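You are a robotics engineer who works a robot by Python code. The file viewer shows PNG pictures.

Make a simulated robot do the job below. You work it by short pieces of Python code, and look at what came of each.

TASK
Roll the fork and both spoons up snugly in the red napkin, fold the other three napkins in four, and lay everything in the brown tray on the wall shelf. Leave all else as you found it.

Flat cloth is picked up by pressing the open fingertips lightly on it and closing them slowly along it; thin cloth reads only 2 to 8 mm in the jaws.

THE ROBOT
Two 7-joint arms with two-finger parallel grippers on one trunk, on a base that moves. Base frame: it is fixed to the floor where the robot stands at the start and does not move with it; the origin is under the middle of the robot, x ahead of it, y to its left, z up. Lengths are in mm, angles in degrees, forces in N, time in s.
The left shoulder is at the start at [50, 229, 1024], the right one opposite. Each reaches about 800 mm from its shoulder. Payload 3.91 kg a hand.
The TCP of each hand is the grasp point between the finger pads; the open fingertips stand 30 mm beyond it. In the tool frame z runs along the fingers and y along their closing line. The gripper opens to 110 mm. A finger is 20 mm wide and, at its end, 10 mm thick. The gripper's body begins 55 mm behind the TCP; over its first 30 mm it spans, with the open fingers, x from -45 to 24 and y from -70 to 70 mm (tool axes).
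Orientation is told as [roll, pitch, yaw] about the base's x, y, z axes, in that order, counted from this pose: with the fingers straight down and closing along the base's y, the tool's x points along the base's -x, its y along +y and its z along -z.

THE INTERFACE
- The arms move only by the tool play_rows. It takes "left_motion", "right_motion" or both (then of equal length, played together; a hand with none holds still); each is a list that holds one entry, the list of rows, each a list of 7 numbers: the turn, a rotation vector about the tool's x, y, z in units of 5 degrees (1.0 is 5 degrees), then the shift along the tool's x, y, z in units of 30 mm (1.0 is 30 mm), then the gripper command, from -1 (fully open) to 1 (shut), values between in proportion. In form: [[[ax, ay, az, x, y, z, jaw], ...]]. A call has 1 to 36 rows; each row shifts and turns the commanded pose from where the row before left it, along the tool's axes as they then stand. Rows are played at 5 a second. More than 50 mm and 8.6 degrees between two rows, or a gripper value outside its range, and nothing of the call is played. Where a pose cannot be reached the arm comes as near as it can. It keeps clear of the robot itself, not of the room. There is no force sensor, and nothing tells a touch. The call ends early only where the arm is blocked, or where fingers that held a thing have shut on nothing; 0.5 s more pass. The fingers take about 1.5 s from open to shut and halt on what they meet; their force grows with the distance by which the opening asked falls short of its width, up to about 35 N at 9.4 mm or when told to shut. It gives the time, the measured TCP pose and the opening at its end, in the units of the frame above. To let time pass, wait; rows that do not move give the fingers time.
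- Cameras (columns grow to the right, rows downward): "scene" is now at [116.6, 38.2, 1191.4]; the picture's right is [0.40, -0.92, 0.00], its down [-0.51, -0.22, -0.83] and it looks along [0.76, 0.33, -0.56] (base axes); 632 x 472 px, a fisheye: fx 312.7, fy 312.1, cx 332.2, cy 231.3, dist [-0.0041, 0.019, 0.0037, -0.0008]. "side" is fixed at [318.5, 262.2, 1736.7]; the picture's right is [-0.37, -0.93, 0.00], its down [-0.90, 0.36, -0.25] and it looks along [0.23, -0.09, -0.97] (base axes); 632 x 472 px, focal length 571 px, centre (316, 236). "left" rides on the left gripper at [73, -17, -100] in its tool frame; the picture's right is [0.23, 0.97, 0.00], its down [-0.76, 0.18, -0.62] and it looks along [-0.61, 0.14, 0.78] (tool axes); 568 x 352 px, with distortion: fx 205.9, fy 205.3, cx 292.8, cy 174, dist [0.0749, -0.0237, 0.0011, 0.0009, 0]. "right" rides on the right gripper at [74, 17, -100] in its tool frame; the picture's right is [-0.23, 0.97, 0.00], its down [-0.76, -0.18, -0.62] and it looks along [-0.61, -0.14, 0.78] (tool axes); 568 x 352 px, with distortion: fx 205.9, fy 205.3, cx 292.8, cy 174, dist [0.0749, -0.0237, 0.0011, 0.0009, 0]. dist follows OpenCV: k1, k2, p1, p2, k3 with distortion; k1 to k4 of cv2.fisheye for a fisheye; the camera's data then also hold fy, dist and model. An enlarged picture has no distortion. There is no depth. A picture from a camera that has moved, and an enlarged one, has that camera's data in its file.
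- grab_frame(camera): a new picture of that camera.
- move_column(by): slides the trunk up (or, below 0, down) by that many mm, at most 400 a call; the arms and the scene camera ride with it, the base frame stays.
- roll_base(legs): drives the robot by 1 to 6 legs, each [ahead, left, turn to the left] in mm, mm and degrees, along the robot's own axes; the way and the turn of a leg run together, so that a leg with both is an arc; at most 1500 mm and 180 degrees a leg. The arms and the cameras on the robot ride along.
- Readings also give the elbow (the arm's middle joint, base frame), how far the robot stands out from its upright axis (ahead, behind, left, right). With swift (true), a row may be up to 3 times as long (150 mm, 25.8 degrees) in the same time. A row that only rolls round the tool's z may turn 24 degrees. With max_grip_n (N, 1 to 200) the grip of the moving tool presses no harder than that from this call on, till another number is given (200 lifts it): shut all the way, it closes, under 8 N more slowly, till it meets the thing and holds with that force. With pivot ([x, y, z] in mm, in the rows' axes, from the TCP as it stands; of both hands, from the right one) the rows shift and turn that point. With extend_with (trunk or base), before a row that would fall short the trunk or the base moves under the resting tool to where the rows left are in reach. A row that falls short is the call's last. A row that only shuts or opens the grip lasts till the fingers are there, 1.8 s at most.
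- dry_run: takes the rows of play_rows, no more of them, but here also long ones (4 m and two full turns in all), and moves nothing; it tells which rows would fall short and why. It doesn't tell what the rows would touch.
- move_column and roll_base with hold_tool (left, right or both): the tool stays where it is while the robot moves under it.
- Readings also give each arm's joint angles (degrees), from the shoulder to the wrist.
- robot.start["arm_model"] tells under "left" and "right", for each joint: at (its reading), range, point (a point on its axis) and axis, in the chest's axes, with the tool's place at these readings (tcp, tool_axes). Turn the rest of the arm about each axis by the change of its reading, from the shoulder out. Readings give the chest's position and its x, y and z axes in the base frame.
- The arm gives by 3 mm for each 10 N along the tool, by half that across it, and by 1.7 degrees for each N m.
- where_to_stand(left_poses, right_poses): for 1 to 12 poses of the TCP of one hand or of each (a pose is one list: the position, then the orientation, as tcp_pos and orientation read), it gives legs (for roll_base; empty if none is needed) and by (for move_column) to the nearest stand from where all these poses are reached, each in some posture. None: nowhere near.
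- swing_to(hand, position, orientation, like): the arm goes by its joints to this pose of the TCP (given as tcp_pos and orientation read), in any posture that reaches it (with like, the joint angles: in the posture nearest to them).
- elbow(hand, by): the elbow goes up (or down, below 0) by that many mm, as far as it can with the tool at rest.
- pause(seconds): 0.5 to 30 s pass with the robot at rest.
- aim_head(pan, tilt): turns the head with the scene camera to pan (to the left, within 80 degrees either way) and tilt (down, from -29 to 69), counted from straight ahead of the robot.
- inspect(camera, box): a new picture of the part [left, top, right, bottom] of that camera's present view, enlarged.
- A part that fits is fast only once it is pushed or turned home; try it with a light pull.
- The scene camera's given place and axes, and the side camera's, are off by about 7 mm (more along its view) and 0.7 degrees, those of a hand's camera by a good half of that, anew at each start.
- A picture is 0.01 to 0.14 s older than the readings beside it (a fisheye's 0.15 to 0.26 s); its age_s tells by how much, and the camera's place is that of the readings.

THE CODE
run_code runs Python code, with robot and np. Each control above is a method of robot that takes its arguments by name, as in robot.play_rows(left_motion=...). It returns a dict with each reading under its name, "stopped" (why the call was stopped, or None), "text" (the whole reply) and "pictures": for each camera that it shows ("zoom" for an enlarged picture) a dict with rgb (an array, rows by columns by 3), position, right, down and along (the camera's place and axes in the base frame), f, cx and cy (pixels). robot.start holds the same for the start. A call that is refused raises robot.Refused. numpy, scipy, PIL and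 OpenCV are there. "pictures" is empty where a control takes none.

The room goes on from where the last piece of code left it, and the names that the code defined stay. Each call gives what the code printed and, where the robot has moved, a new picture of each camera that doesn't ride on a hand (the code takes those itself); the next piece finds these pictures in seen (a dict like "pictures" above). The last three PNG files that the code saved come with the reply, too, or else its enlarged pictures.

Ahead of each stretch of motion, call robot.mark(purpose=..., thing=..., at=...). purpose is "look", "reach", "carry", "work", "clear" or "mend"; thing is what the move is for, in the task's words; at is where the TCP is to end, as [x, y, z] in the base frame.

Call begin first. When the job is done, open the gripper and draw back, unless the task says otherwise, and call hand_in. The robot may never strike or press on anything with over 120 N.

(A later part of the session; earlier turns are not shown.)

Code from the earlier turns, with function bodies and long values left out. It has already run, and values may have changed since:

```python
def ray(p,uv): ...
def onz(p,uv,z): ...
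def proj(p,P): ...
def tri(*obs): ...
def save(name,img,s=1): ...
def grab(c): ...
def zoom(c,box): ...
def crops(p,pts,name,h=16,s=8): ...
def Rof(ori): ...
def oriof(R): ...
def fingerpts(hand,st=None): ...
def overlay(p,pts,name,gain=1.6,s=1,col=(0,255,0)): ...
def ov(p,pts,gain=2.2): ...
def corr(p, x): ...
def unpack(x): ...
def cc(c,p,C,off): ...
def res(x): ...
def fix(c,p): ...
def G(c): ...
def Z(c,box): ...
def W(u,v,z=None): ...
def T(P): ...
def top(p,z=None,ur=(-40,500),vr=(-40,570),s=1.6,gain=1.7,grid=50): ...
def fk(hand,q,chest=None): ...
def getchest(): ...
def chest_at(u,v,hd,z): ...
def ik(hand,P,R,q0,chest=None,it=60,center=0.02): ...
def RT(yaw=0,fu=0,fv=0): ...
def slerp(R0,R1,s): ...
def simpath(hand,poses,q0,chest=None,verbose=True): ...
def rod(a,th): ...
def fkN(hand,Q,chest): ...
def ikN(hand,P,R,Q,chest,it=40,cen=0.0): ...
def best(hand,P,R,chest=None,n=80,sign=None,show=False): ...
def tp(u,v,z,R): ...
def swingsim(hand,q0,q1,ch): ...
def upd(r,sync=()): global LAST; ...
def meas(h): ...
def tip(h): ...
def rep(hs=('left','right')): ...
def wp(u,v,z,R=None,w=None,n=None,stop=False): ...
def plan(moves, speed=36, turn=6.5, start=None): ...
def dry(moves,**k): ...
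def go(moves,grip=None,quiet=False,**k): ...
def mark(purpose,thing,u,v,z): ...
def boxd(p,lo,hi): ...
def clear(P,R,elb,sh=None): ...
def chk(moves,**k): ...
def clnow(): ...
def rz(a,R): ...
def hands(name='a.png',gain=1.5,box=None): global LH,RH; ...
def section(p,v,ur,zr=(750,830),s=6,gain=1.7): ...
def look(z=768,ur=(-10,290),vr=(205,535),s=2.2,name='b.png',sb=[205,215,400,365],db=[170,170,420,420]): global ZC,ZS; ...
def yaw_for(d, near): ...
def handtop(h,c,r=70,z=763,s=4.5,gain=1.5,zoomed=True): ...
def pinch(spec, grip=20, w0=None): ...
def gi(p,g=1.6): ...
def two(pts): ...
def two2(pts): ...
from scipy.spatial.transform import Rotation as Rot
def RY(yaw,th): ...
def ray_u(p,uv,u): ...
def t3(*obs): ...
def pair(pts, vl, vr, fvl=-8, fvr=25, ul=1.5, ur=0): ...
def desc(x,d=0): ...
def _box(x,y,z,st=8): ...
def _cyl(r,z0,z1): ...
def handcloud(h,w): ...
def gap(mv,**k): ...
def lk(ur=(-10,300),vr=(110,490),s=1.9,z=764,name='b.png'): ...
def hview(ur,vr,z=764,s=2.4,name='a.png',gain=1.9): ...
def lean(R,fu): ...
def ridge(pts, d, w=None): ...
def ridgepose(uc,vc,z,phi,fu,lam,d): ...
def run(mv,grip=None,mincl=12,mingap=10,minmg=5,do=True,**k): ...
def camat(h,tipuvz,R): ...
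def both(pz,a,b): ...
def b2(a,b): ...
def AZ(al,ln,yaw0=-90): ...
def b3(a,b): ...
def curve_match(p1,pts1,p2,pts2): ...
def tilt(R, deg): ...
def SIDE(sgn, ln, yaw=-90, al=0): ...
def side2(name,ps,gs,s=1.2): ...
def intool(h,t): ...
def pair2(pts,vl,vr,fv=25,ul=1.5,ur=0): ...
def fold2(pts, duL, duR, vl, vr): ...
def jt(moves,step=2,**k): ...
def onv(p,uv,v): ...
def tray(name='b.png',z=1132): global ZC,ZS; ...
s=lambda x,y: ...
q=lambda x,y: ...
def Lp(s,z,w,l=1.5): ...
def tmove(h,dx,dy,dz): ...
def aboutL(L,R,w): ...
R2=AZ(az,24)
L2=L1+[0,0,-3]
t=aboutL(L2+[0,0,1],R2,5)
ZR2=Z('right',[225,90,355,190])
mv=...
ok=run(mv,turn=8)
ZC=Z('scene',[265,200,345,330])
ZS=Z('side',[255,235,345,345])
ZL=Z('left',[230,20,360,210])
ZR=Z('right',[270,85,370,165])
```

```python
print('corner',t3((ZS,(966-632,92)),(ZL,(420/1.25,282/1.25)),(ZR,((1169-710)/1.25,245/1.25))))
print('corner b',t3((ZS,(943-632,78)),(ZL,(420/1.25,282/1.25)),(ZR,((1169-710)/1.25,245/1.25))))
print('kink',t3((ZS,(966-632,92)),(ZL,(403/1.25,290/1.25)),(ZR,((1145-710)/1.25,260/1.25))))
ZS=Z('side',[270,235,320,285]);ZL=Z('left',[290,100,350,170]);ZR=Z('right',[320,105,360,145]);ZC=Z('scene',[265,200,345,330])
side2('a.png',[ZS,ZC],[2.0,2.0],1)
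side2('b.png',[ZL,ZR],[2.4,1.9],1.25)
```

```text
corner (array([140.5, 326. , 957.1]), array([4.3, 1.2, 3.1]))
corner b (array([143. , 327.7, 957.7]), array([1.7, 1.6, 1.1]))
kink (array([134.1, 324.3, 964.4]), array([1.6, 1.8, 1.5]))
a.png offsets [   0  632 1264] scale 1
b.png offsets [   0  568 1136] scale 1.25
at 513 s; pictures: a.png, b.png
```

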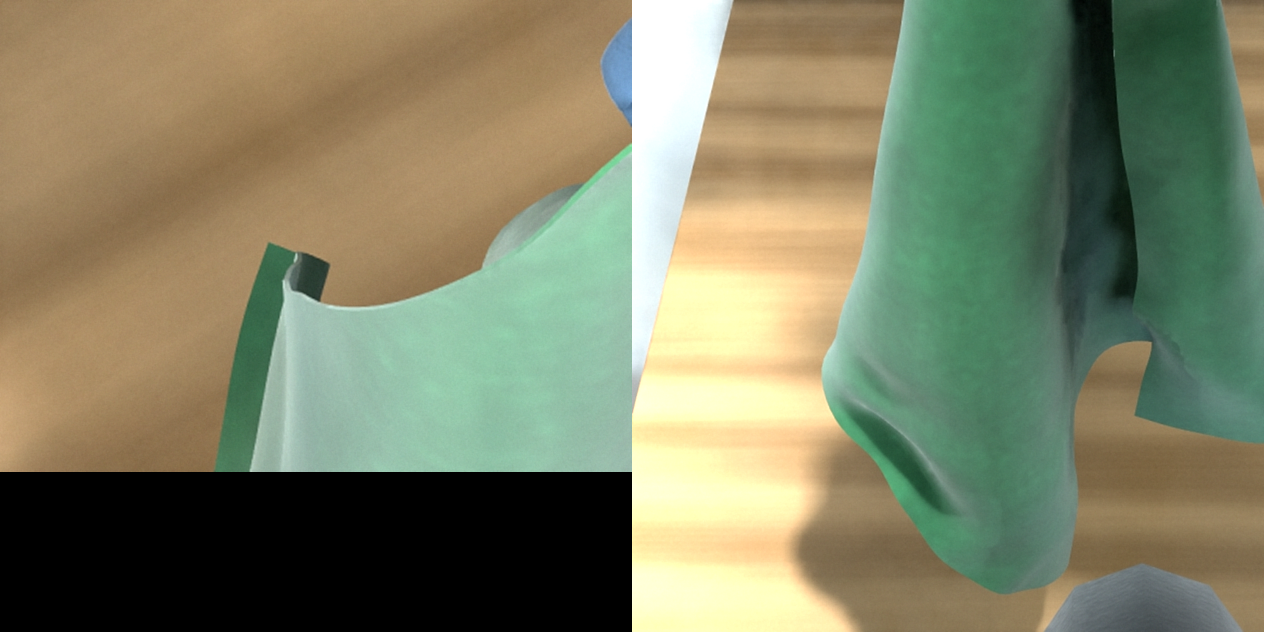

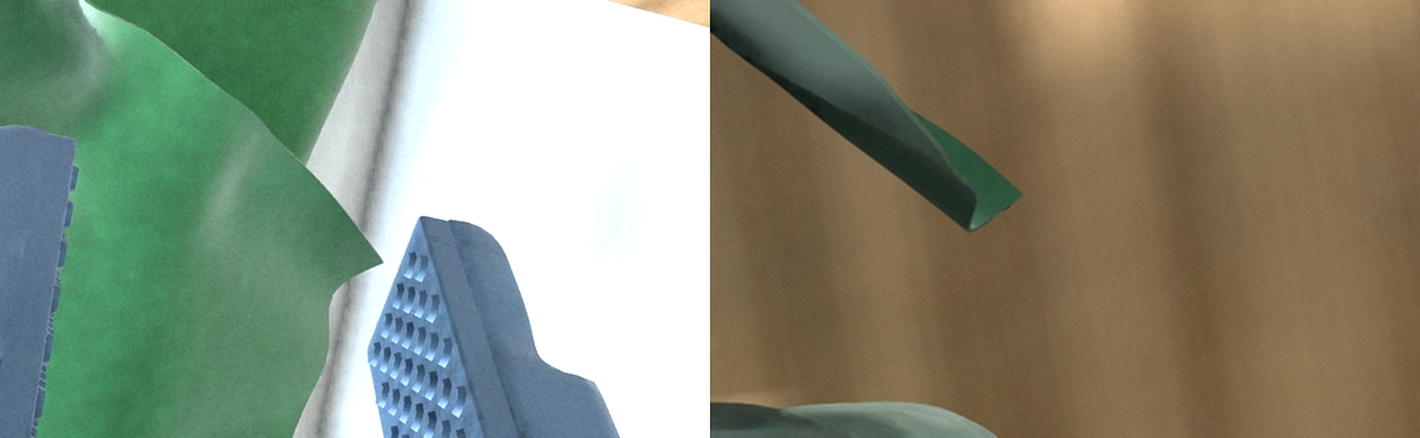

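```python
def Rz(a): return Rot.from_euler('z',a,degrees=True).as_matrix()
mark('reach','green napkin',112,420,975)
mv={'right':[wp(80,310,1165,Rz(38)@RT(-90,0,30),None,7),wp(75,310,1165,Rz(76)@RT(-90,0,27),None,8,True)],
    'left':[wp(100,460,975,SIDE(-1,62,-90,-18),40,7),wp(112,420,972,SIDE(-1,66,-90,-36),40,8,True)]}
ok=run(mv,turn=8,do=False);jt(mv,3,turn=8)
```

```text
hand gap [230, 228, 226, 225, 223, 221, 219, 217, 213, 208, 202, 198, 194, 192, 191]
right min shelf clearance 93 at row 4 of 15 end 103 margin 10 err 0.0 q [105.  14. -82.  82. -49. 105. -89.] elb [  57.   18. 1286.]
left min shelf clearance 61 at row 14 of 15 end 61 margin 17 err 0.0 q [  73.   45.  -89.   80.  146.  -85. -102.] elb [ -17.  738. 1135.]
15 rows; every row is in reach
right
   0 [  84.  310. 1165.] [110.  36. -85. 111. -59.  68. -18.] 33 98
   3 [  82.  310. 1165.] [106.  32. -83. 103. -54.  76. -37.] 39 94
   6 [  80.  310. 1165.] [104.  27. -81.  95. -51.  86. -54.] 29 93
   9 [  78.  310. 1165.] [104.  21. -80.  88. -49.  96. -70.] 19 98
   12 [  76.  310. 1165.] [104.  15. -81.  83. -49. 103. -85.] 12 103
   14 [  75.  310. 1165.] [105.  14. -82.  82. -49. 105. -89.] 10 103
left
   0 [ 87. 476. 975.] [ 78.  75. -96. 113. 138. -51. -81.] 26 120
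   3 [ 93. 469. 975.] [ 76.  69. -94. 105. 143. -59. -89.] 21 105
   6 [100. 460. 975.] [ 74.  62. -92.  97. 146. -67. -96.] 18 91
   9 [106. 443. 974.] [ 74.  55. -91.  89. 147. -76. -99.] 17 74
   12 [111. 425. 972.] [  73.   47.  -90.   82.  147.  -83. -102.] 17 66
   14 [112. 420. 972.] [  73.   45.  -89.   80.  146.  -85. -102.] 18 61
at 513 s; pictures: scene, side
```

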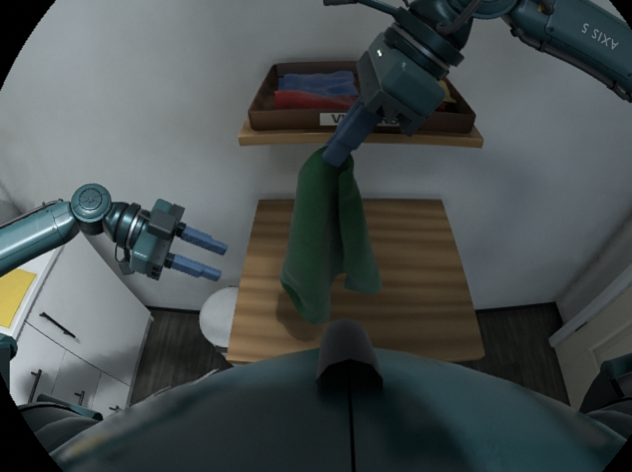

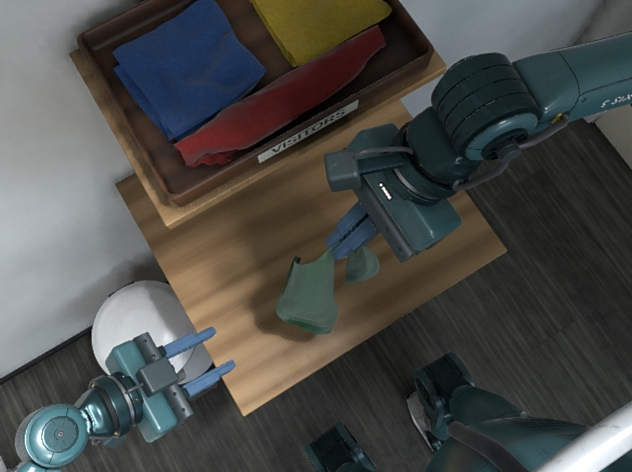

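```python
ok=run(mv,turn=8)
if ok:
    upd(robot.pause(seconds=3))
    ZC=Z('scene',[250,200,370,330]);ZS=Z('side',[240,250,380,355])
    ZL=Z('left',[220,20,380,210]);ZR=Z('right',[270,85,370,165])
    side2('a.png',[ZC,ZS],[2.0,1.7],1)
    side2('b.png',[ZL,ZR],[2.2,1.6],1.25)
```

```text
hand gap [230, 228, 226, 225, 223, 221, 219, 217, 213, 208, 202, 198, 194, 192, 191]
right min shelf clearance 93 at row 4 of 15 end 103 margin 10 err 0.0 q [105.  14. -82.  82. -49. 105. -89.] elb [  57.   18. 1286.]
left min shelf clearance 61 at row 14 of 15 end 61 margin 17 err 0.0 q [  73.   45.  -89.   80.  146.  -85. -102.] elb [ -17.  738. 1135.]
15 rows; every row is in reach
right tip [  75.   309.5 1166.5] meas-cmd [ 0.1 -0.6  1.5] dR 0.3 w 2.0 q [104.  14. -80.  82. -50. 106. -88.] elb [  58.   19. 1282.]
left tip [112.9 420.4 974.4] meas-cmd [0.9 0.3 2.5] dR 0.3 w 38.6 q [  73.   45.  -90.   80.  146.  -85. -102.] elb [ -17.  738. 1138.]
t 516.7 stopped None chest [-288.6  302.8 1205.1]
a.png offsets [   0  632 1264] scale 1
b.png offsets [   0  568 1136] scale 1.25
at 520 s; pictures: scene, side, a.png, b.png
```

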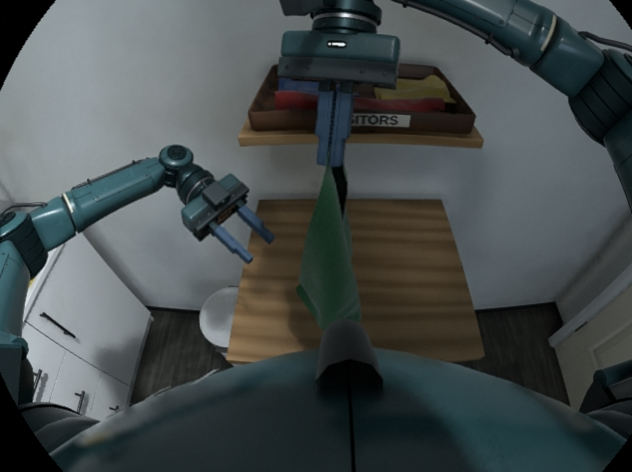

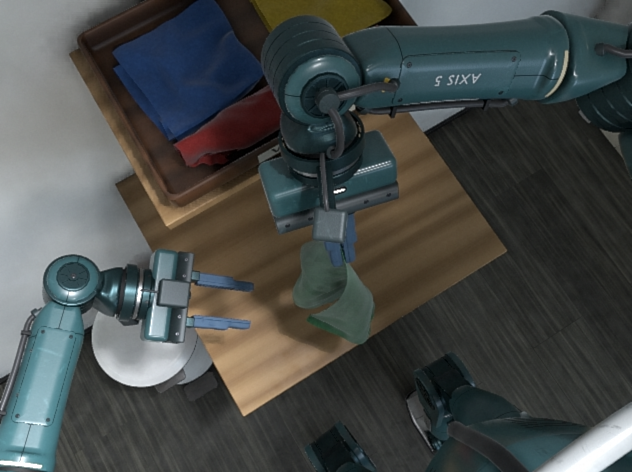

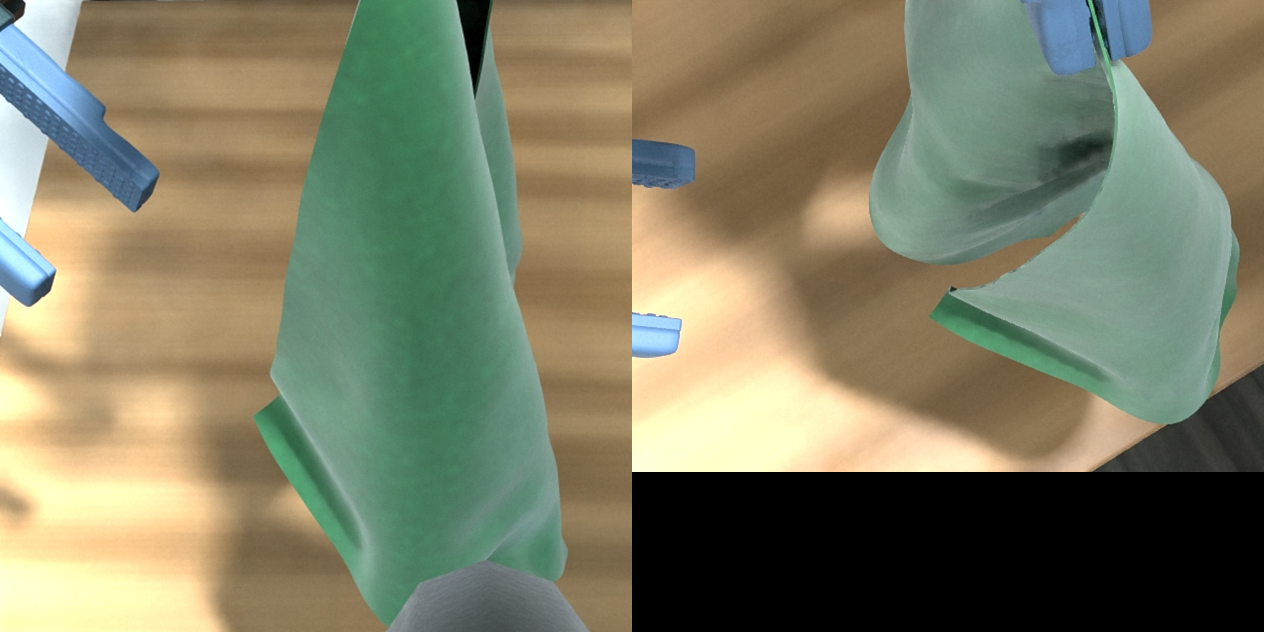

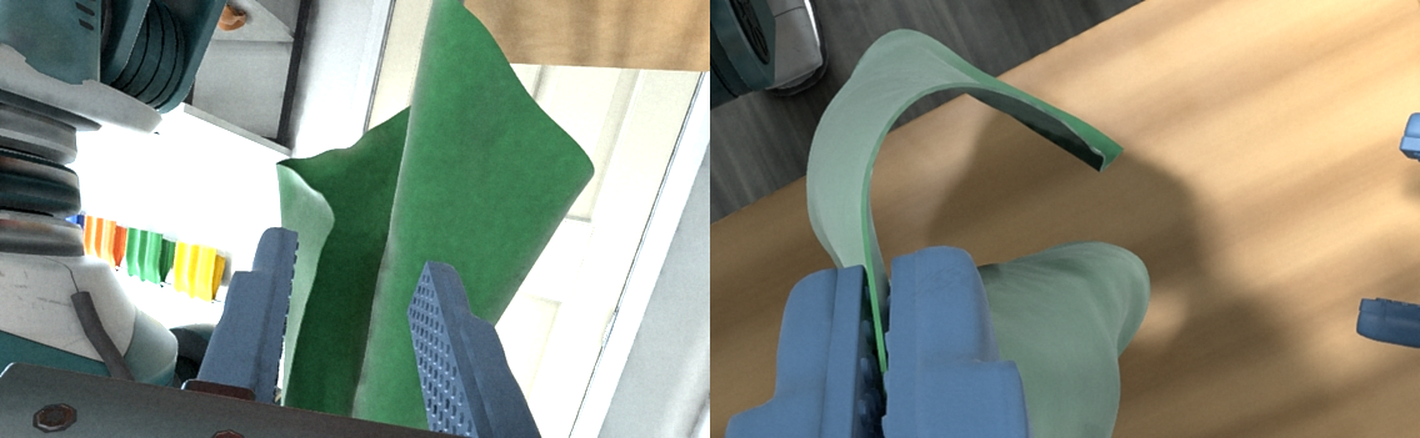

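```python
k=1.25
print('corner',t3((ZC,(254,417)),(ZS,(929-632,316)),(ZR,((1123-710)/k,150/k))))
print('corner+left',t3((ZC,(254,417)),(ZS,(929-632,316)),(ZL,(279/k,164/k))))
print('kink',t3((ZS,(952-632,289)),(ZR,((1102-710)/k,171/k))))
print('lower edge');curve_match(ZS,[(960-632,336),(1000-632,354),(1050-632,373),(1100-632,394)],ZC,[(254,417),(275,460),(310,520),(345,570),(375,615),(390,628)])
print('upper edge');curve_match(ZS,[(965-632,289),(1000-632,279),(1040-632,255),(1080-632,220)],ZC,[(272,377),(280,335),(288,265),(305,190),(330,100),(358,3)])
ZL2=Z('left',[235,55,305,135]);save('a.png',gi(ZL2,2.0),2)
```

```text
corner (array([ 60.2, 367.4, 951.5]), array([0.3, 1.2, 1.4]))
corner+left (array([ 56.7, 372.7, 944.7]), array([ 8.1,  6.4, 14.4]))
kink (array([ 63.1, 358.2, 955.5]), array([0.6, 0.6]))
lower edge
    [ 49.1 364.5 969.1] 0.0
    [ 40.  356.  947.9] 0.0
    [ 28.3 345.  931.2] 0.0
    [ 14.9 335.2 929.5] 0.0
upper edge
    [ 58.2 357.2 988.5] 0.0
    [  51.2  350.2 1032. ] 0.0
    [  46.7  341.7 1077.1] 0.0
    [  45.2  332.5 1114.7] 0.1
at 520 s; pictures: a.png
```

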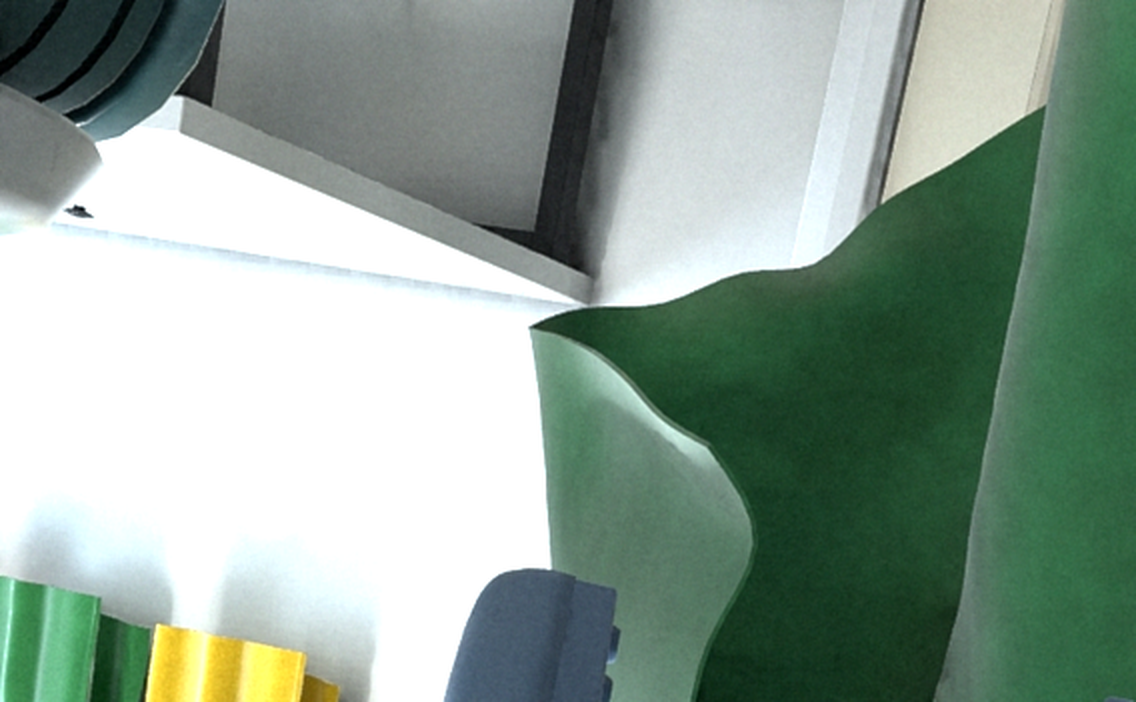

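```python
print(t3((ZC,(254,417)),(ZS,(929-632,316)),(ZL2,(712/2,449/2))))
for z in (1000,960,900,850):
    print(z,'side',[T(onz(ZS,(x-632,y),z)).round().ravel()[:2].tolist() for x,y in ((906,30),(911,100),(880,160),(870,210),(890,250),(945,265))])
    print('   right',[T(onz(ZR,((x-710)/k,y/k),z)).round().ravel()[:2].tolist() for x,y in ((1115,400),(1120,340),(1148,290),(1130,252),(1085,242))])
# left camera: rays of the fold's near boundary, drawn to the plane u=80
def onu(p,uv,u):
    a=T(np.array(p['position']));d=np.array(p['along'])+np.array(p['right'])*(uv[0]-p['cx'])/p['f']+np.array(p['down'])*(uv[1]-p['cy'])/p['f']
    b=T(np.array(p['position'])+100*d);d=b-a;return np.round(a+d*(u-a[0])/d[0],0)
for u in (70,80,90,100):
    print(u,[onu(ZL,(x/k,y/k),u).tolist() for x,y in ((355,400),(375,300),(395,200),(410,105),(430,20))])
print(T(np.array(ZL['position'])).round())
```

```text
(array([ 61.4, 368. , 949.4]), array([0.2, 0.7, 0.5]))
1000 side [[130.0, 333.0], [112.0, 343.0], [101.0, 359.0], [90.0, 369.0], [78.0, 370.0], [66.0, 359.0]]
   right [[121.0, 333.0], [107.0, 341.0], [97.0, 353.0], [86.0, 353.0], [79.0, 343.0]]
960 side [[138.0, 330.0], [118.0, 340.0], [108.0, 357.0], [96.0, 368.0], [83.0, 369.0], [70.0, 357.0]]
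   right [[127.0, 334.0], [111.0, 342.0], [101.0, 356.0], [88.0, 356.0], [80.0, 345.0]]
900 side [[150.0, 324.0], [129.0, 335.0], [117.0, 354.0], [105.0, 365.0], [90.0, 366.0], [77.0, 353.0]]
   right [[136.0, 334.0], [117.0, 345.0], [105.0, 360.0], [91.0, 360.0], [81.0, 347.0]]
850 side [[160.0, 320.0], [138.0, 331.0], [125.0, 351.0], [112.0, 363.0], [97.0, 364.0], [83.0, 351.0]]
   right [[144.0, 335.0], [123.0, 346.0], [109.0, 364.0], [93.0, 363.0], [82.0, 349.0]]
70 [[70.0, 303.0, 1056.0], [70.0, 308.0, 995.0], [70.0, 312.0, 941.0], [70.0, 320.0, 897.0], [70.0, 320.0, 859.0]]
80 [[80.0, 325.0, 1048.0], [80.0, 329.0, 992.0], [80.0, 333.0, 943.0], [80.0, 341.0, 902.0], [80.0, 340.0, 868.0]]
90 [[90.0, 347.0, 1040.0], [90.0, 351.0, 989.0], [90.0, 354.0, 945.0], [90.0, 361.0, 908.0], [90.0, 361.0, 877.0]]
100 [[100.0, 369.0, 1032.0], [100.0, 372.0, 987.0], [100.0, 376.0, 947.0], [100.0, 381.0, 914.0], [100.0, 381.0, 886.0]]
[185. 555. 964.]
at 520 s; pictures: none, as the robot has not moved
```

```python
Rg=SIDE(-1,66,-90,-34)
mark('reach','green napkin',46,350,946)
mv={'left':[wp(69,384,963,Rg,32,3),wp(46,350,946,Rg,32,5,True)]}
ok=run(mv,turn=8)
if ok:
    ZC=Z('scene',[270,250,350,330]);ZS=Z('side',[265,270,365,345])
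    ZL=Z('left',[230,80,360,200]);ZR=Z('right',[270,85,370,165])
    side2('a.png',[ZC,ZS],[2.0,1.7],1)
    side2('b.png',[ZL,ZR],[2.0,1.6],1.25)
```

```text
hand gap [180, 168, 160, 155, 153, 152, 151, 151]
left min shelf clearance 57 at row 5 of 8 end 57 margin 18 err 0.0 q [ 67.  45. -90.  97. 141. -66. -95.] elb [ -27.  740. 1114.]
8 rows; every row is in reach
left tip [ 46.5 350.6 948.1] meas-cmd [0.4 0.5 2.2] dR 0.3 w 32.2 q [ 69.  46. -92.  98. 142. -66. -96.] elb [ -25.  740. 1121.]
t 521.8 stopped None chest [-288.7  303.  1205.3]
a.png offsets [   0  632 1264] scale 1
b.png offsets [   0  568 1136] scale 1.25
at 522 s; pictures: scene, side, a.png, b.png
```

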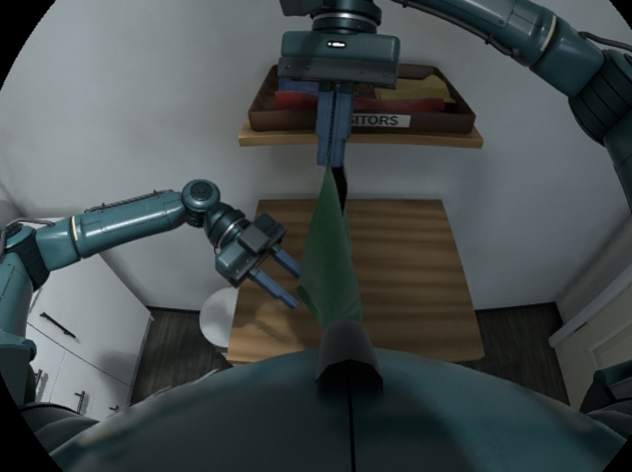

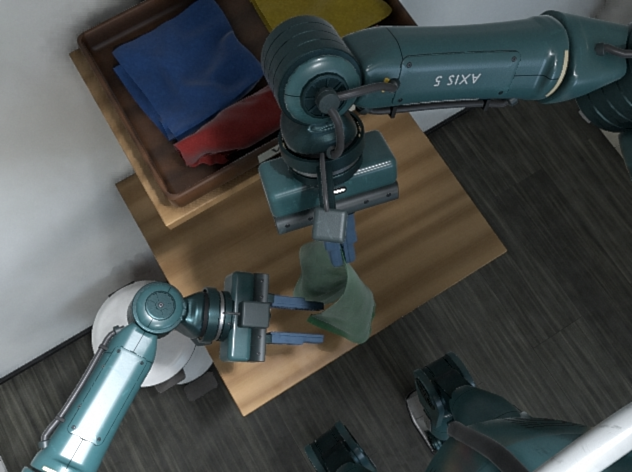

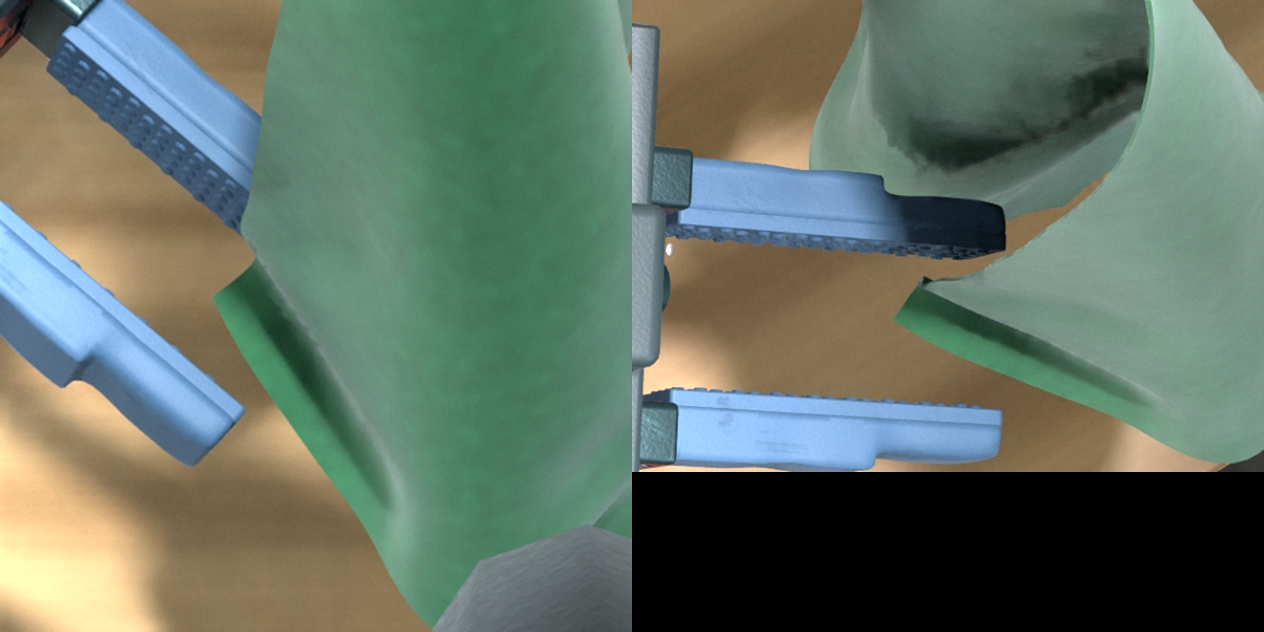

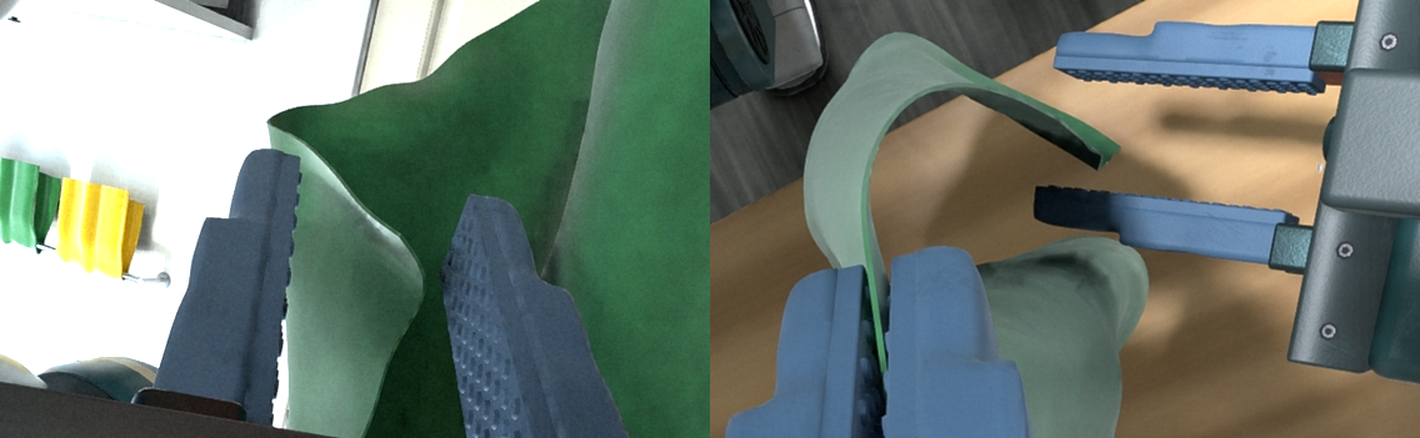

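```python
c=t3((ZC,(212,298)),(ZS,(894-632,319)),(ZL,(398/k,238/k)),(ZR,((1120-710)/k,149/k)));print(c,intool('left',c[0]))
d=intool('left',c[0])
dx=float(np.clip(d[0]-8,-6,6));dz=float(np.clip(d[2]+20,-4,6));dy=float(np.clip(d[1],-5,5))*0.5
print(dx,dy,dz)
t=tmove('left',dx,dy,dz)
mark('reach','green napkin',*t)
r=go({'left':[wp(*t,None,16,2,True),wp(*t,None,0,1)]},grip=25)
ZC=Z('scene',[270,250,350,330]);ZS=Z('side',[265,270,365,345])
ZL=Z('left',[230,80,360,200]);ZR=Z('right',[270,85,370,165])
side2('a.png',[ZC,ZS],[2.0,1.7],1)
side2('b.png',[ZL,ZR],[2.0,1.6],1.25)
```

```text
(array([ 60. , 367. , 949.3]), array([1.1, 0.9, 0.8, 1.8])) [  7.6   2.  -19.8]
-0.40000000000000036 1.0 0.1999999999999993
left tip [ 47.6 349.5 948.4] meas-cmd [0.9 0.3 2.2] dR 0.3 w 1.7 q [ 69.  45. -92.  97. 142. -66. -96.] elb [ -24.  740. 1120.]
t 523.9 stopped None chest [-288.7  303.  1205.3]
a.png offsets [   0  632 1264] scale 1
b.png offsets [   0  568 1136] scale 1.25
at 524 s; pictures: scene, side, a.png, b.png
```

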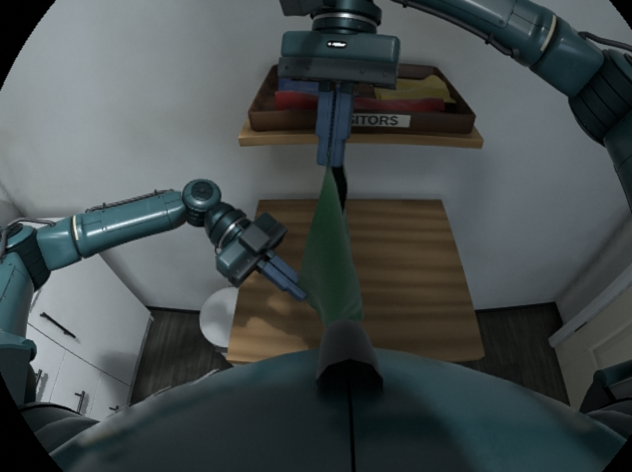

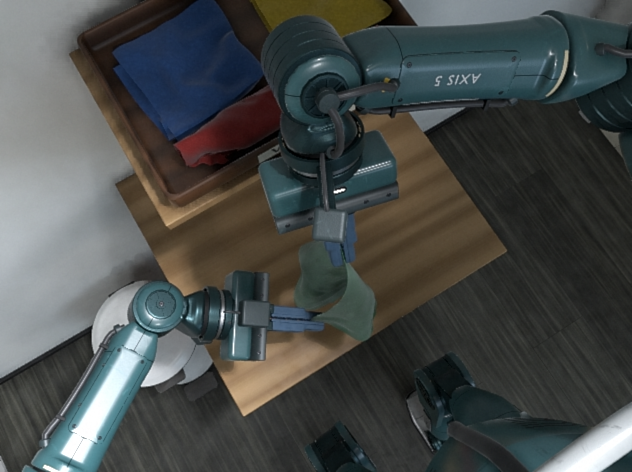

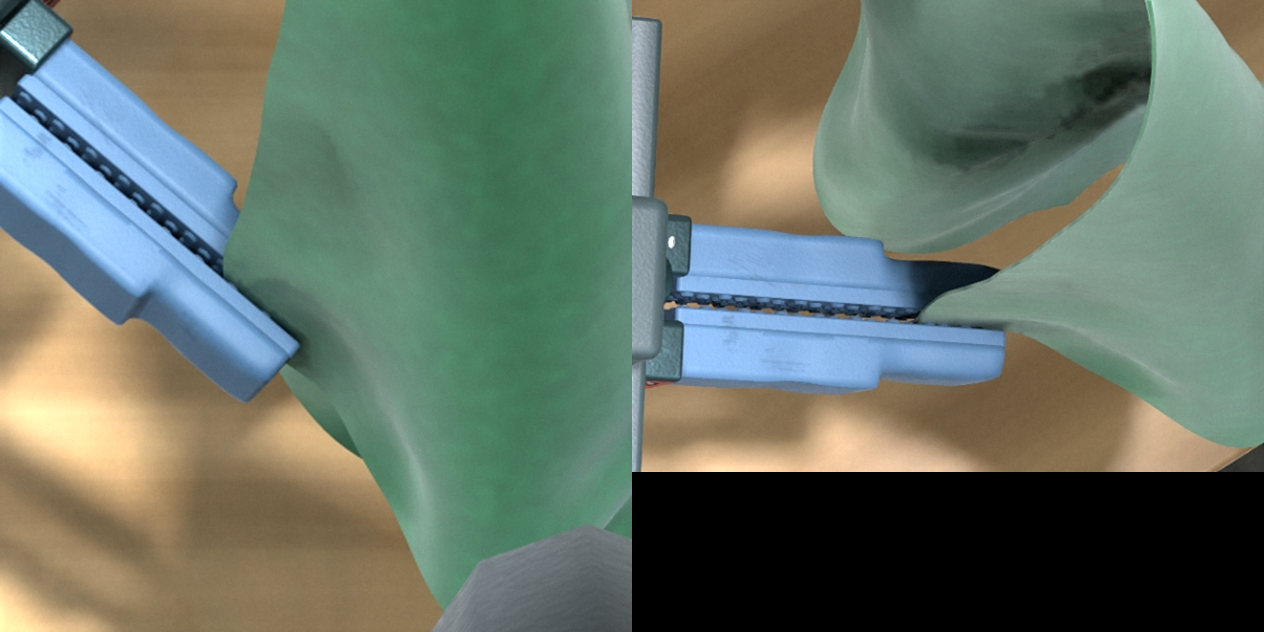

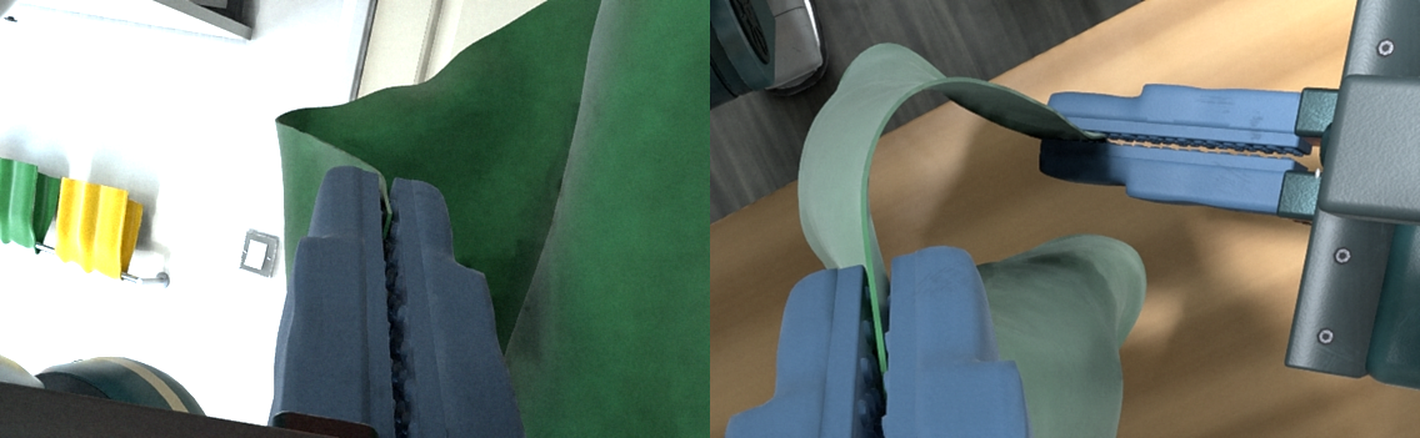

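```python
mark('work','green napkin',55,186,1072)
mv={'right':[wp(64,240,1138,Rz(36)@RT(-90,0,26),None,6),wp(55,186,1072.5,RT(-90,0,25),None,6,True)],
    'left':[wp(52,408,998,SIDE(-1,47,-90,-15),None,6),wp(56.5,417,1071,RT(-90,0,-25),None,6,True)]}
pl=plan(mv,turn=8)
print([int(np.linalg.norm((a[0]+30*a[1][:,2])-(b[0]+30*b[1][:,2]))) for a,b in zip(pl['left'][1],pl['right'][1])])
ok=run(mv,turn=8)
if ok:
    ZC=Z('scene',[210,140,480,370]);ZS=Z('side',[200,180,460,375])
    side2('a.png',[ZC,ZS],[1.8,1.6],1)
    hands('b.png',1.4)
```

```text
[218, 214, 213, 215, 217, 219, 216, 215, 217, 222, 228, 231]
hand gap [149, 153, 161, 169, 178, 186, 190, 193, 196, 196, 194, 193]
right min shelf clearance 81 at row 8 of 12 end 87 margin 12 err 0.0 q [106.  59. -93. 129. -68.  70. -22.] elb [ -67. -181. 1252.]
left min shelf clearance 58 at row 0 of 12 end 85 margin 16 err 0.0 q [106.  58. -95. 128. 112. -69. -22.] elb [ -65.  785. 1255.]
12 rows; every row is in reach
right tip [  54.2  186.3 1073.7] meas-cmd [-0.7  0.3  1.2] dR 0.2 w 2.0 q [104.  59. -92. 129. -68.  70. -21.] elb [ -66. -181. 1249.]
left tip [  57.   416.6 1073.7] meas-cmd [ 0.5 -0.6  2.8] dR 0.3 w 1.7 q [107.  57. -95. 128. 112. -69. -21.] elb [ -64.  783. 1258.]
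t 526.8 stopped None chest [-288.7  303.  1205.1]
a.png offsets [   0  632 1264] scale 1
at 528 s; pictures: scene, side, a.png, b.png
```

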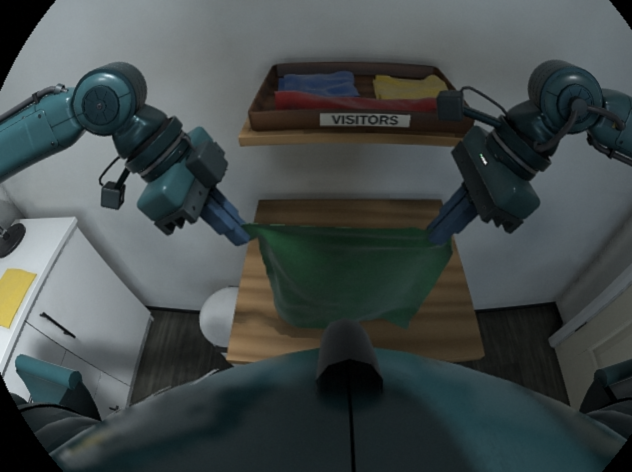

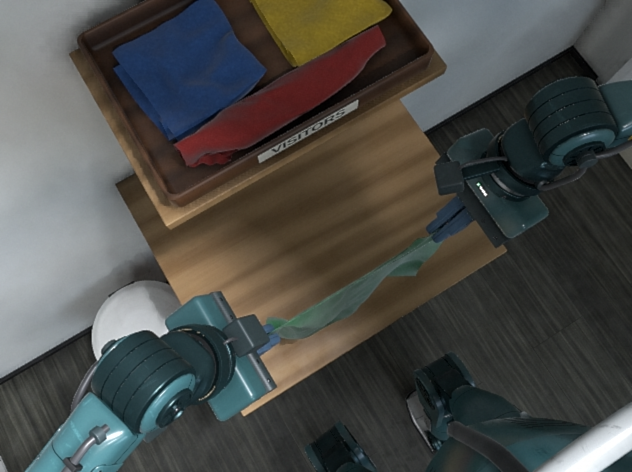

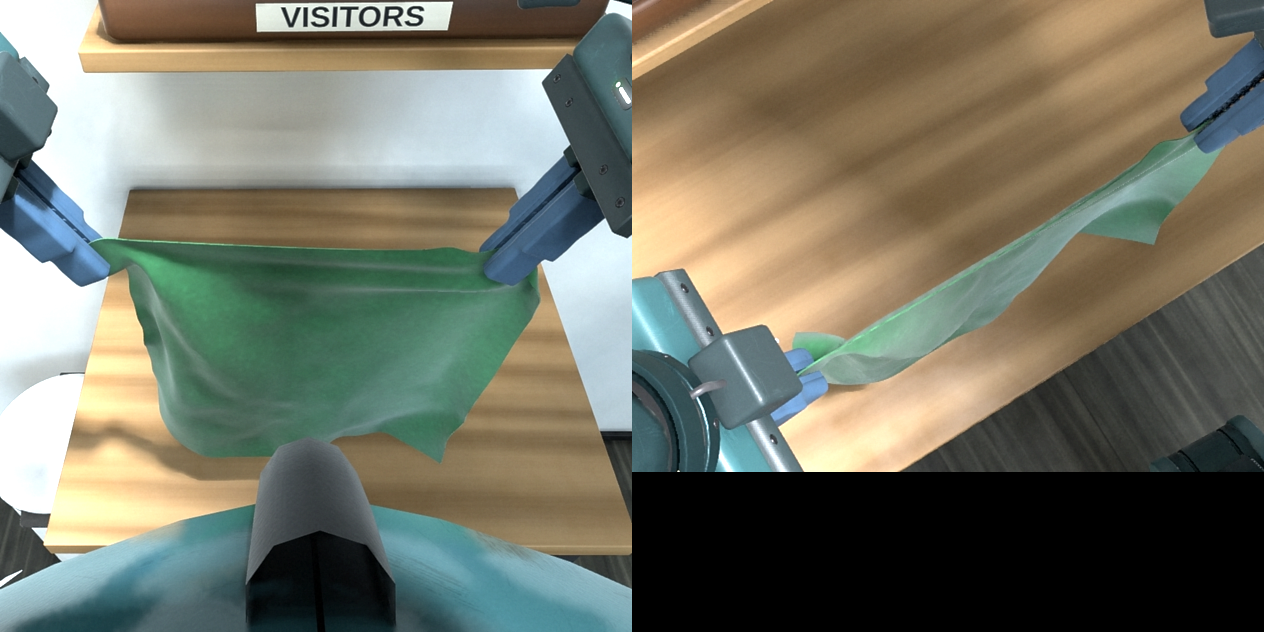

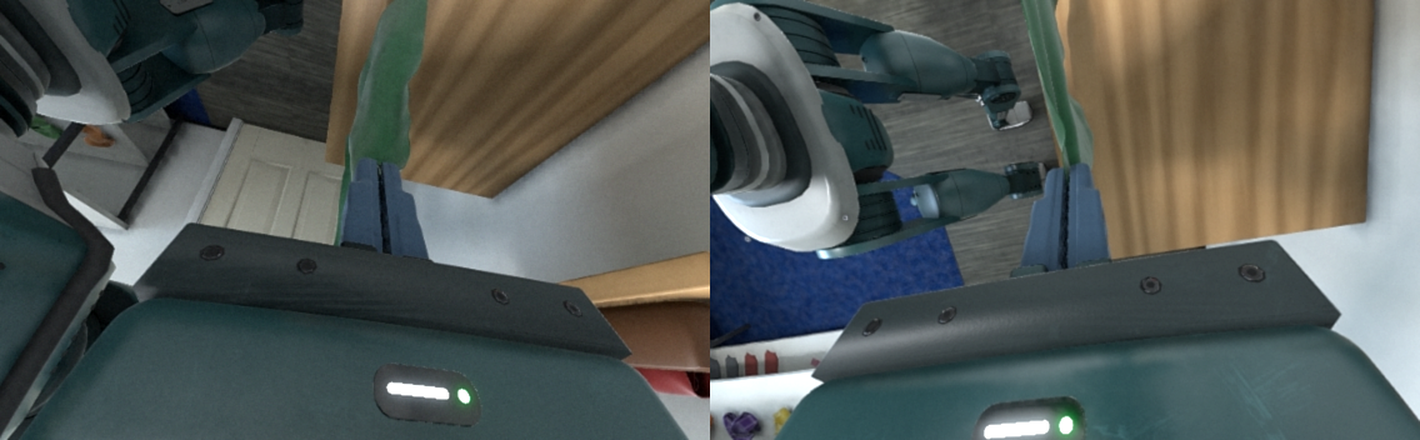

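```python
print('br',t3((ZC,(441,462)),(ZS,(1154-632,244))))
ZL=Z('left',[240,0,380,150]);ZC2=Z('scene',[235,215,345,335]);ZC3=Z('scene',[390,200,470,290]);ZS2=Z('side',[250,300,330,360])
side2('a.png',[ZC2,ZC3],[2.0,2.0],1);side2('b.png',[ZL,ZS2],[2.0,1.8],1.2)
for z in (830,850,870): print(z,T(onz(ZS,(794-632,333),z)).round())
```

```text
br (array([ 33.4, 187.8, 860.3]), array([2., 2.]))
a.png offsets [   0  632 1264] scale 1
b.png offsets [   0  568 1200] scale 1.2
830 [[108. 414. 830.]]
850 [[106. 414. 850.]]
870 [[103. 413. 870.]]
at 529 s; pictures: a.png, b.png
```

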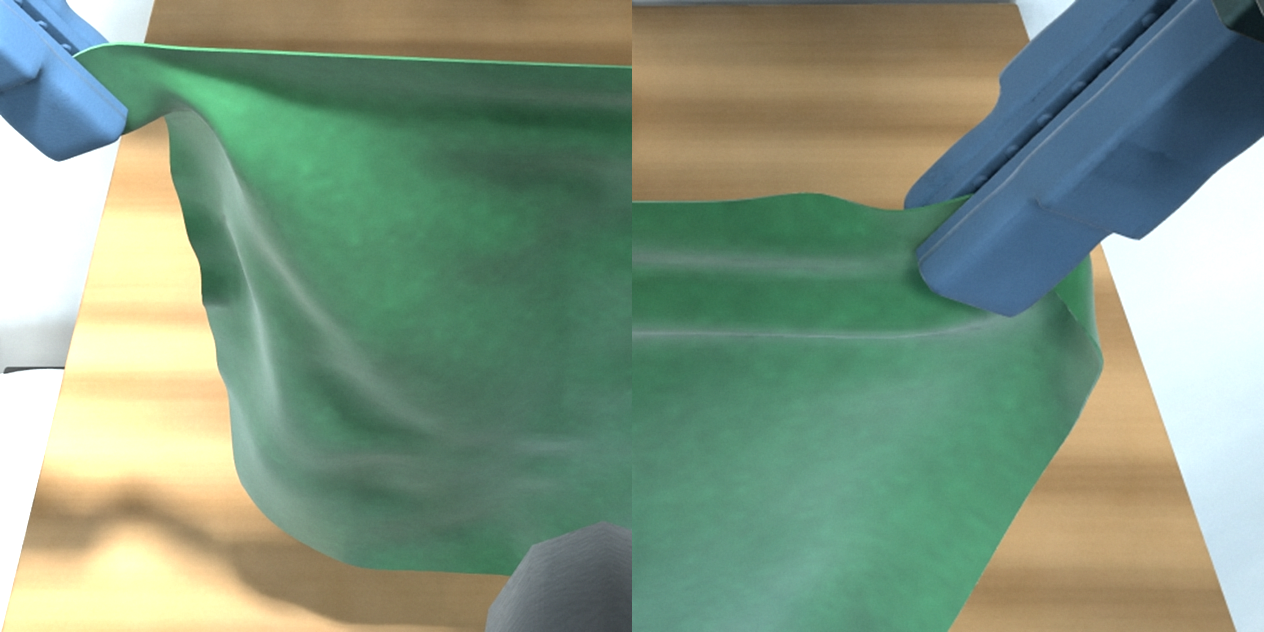

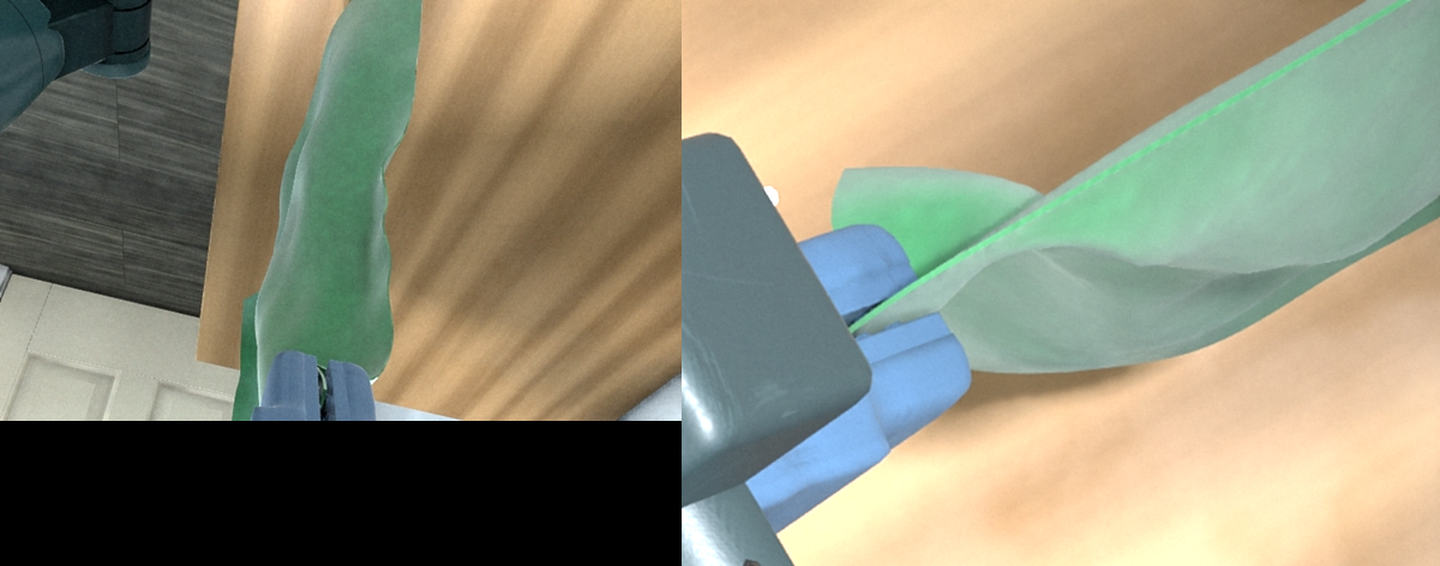

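```python
mark('work','green napkin',42,188,1040)
mv={'right':[wp(42,188,1042,RT(-90,0,44),None,5,True)],
    'left':[wp(43.5,415,1036,RT(-90,0,-3),None,5,True)]}
ok=run(mv,turn=8)
if ok:
    ZC=Z('scene',[210,160,480,390]);ZS=Z('side',[200,190,460,385])
    side2('a.png',[ZC,ZS],[1.8,1.6],1)
    hands('b.png',1.4)
```

```text
hand gap [196, 199, 201, 198, 195]
right min shelf clearance 87 at row 0 of 5 end 92 margin 12 err 0.0 q [ 91.  73. -93. 132. -64.  52. -39.] elb [-125. -215. 1207.]
left min shelf clearance 86 at row 0 of 5 end 91 margin 16 err 0.0 q [ 111.   41. -101.  127.  104.  -80.   -6.] elb [  -7.  721. 1289.]
5 rows; every row is in reach
right tip [  42.   187.3 1043.1] meas-cmd [ 0.2 -0.7  1.1] dR 0.2 w 2.0 q [ 91.  73. -92. 132. -64.  52. -39.] elb [-125. -215. 1206.]
left tip [  44.3  415.1 1037.8] meas-cmd [ 0.8 -0.1  1.8] dR 0.5 w 1.7 q [ 112.   40. -102.  127.  105.  -80.   -6.] elb [  -8.  719. 1294.]
t 530.3 stopped None chest [-288.5  303.  1204.2]
a.png offsets [   0  632 1264] scale 1
at 531 s; pictures: scene, side, a.png, b.png
```

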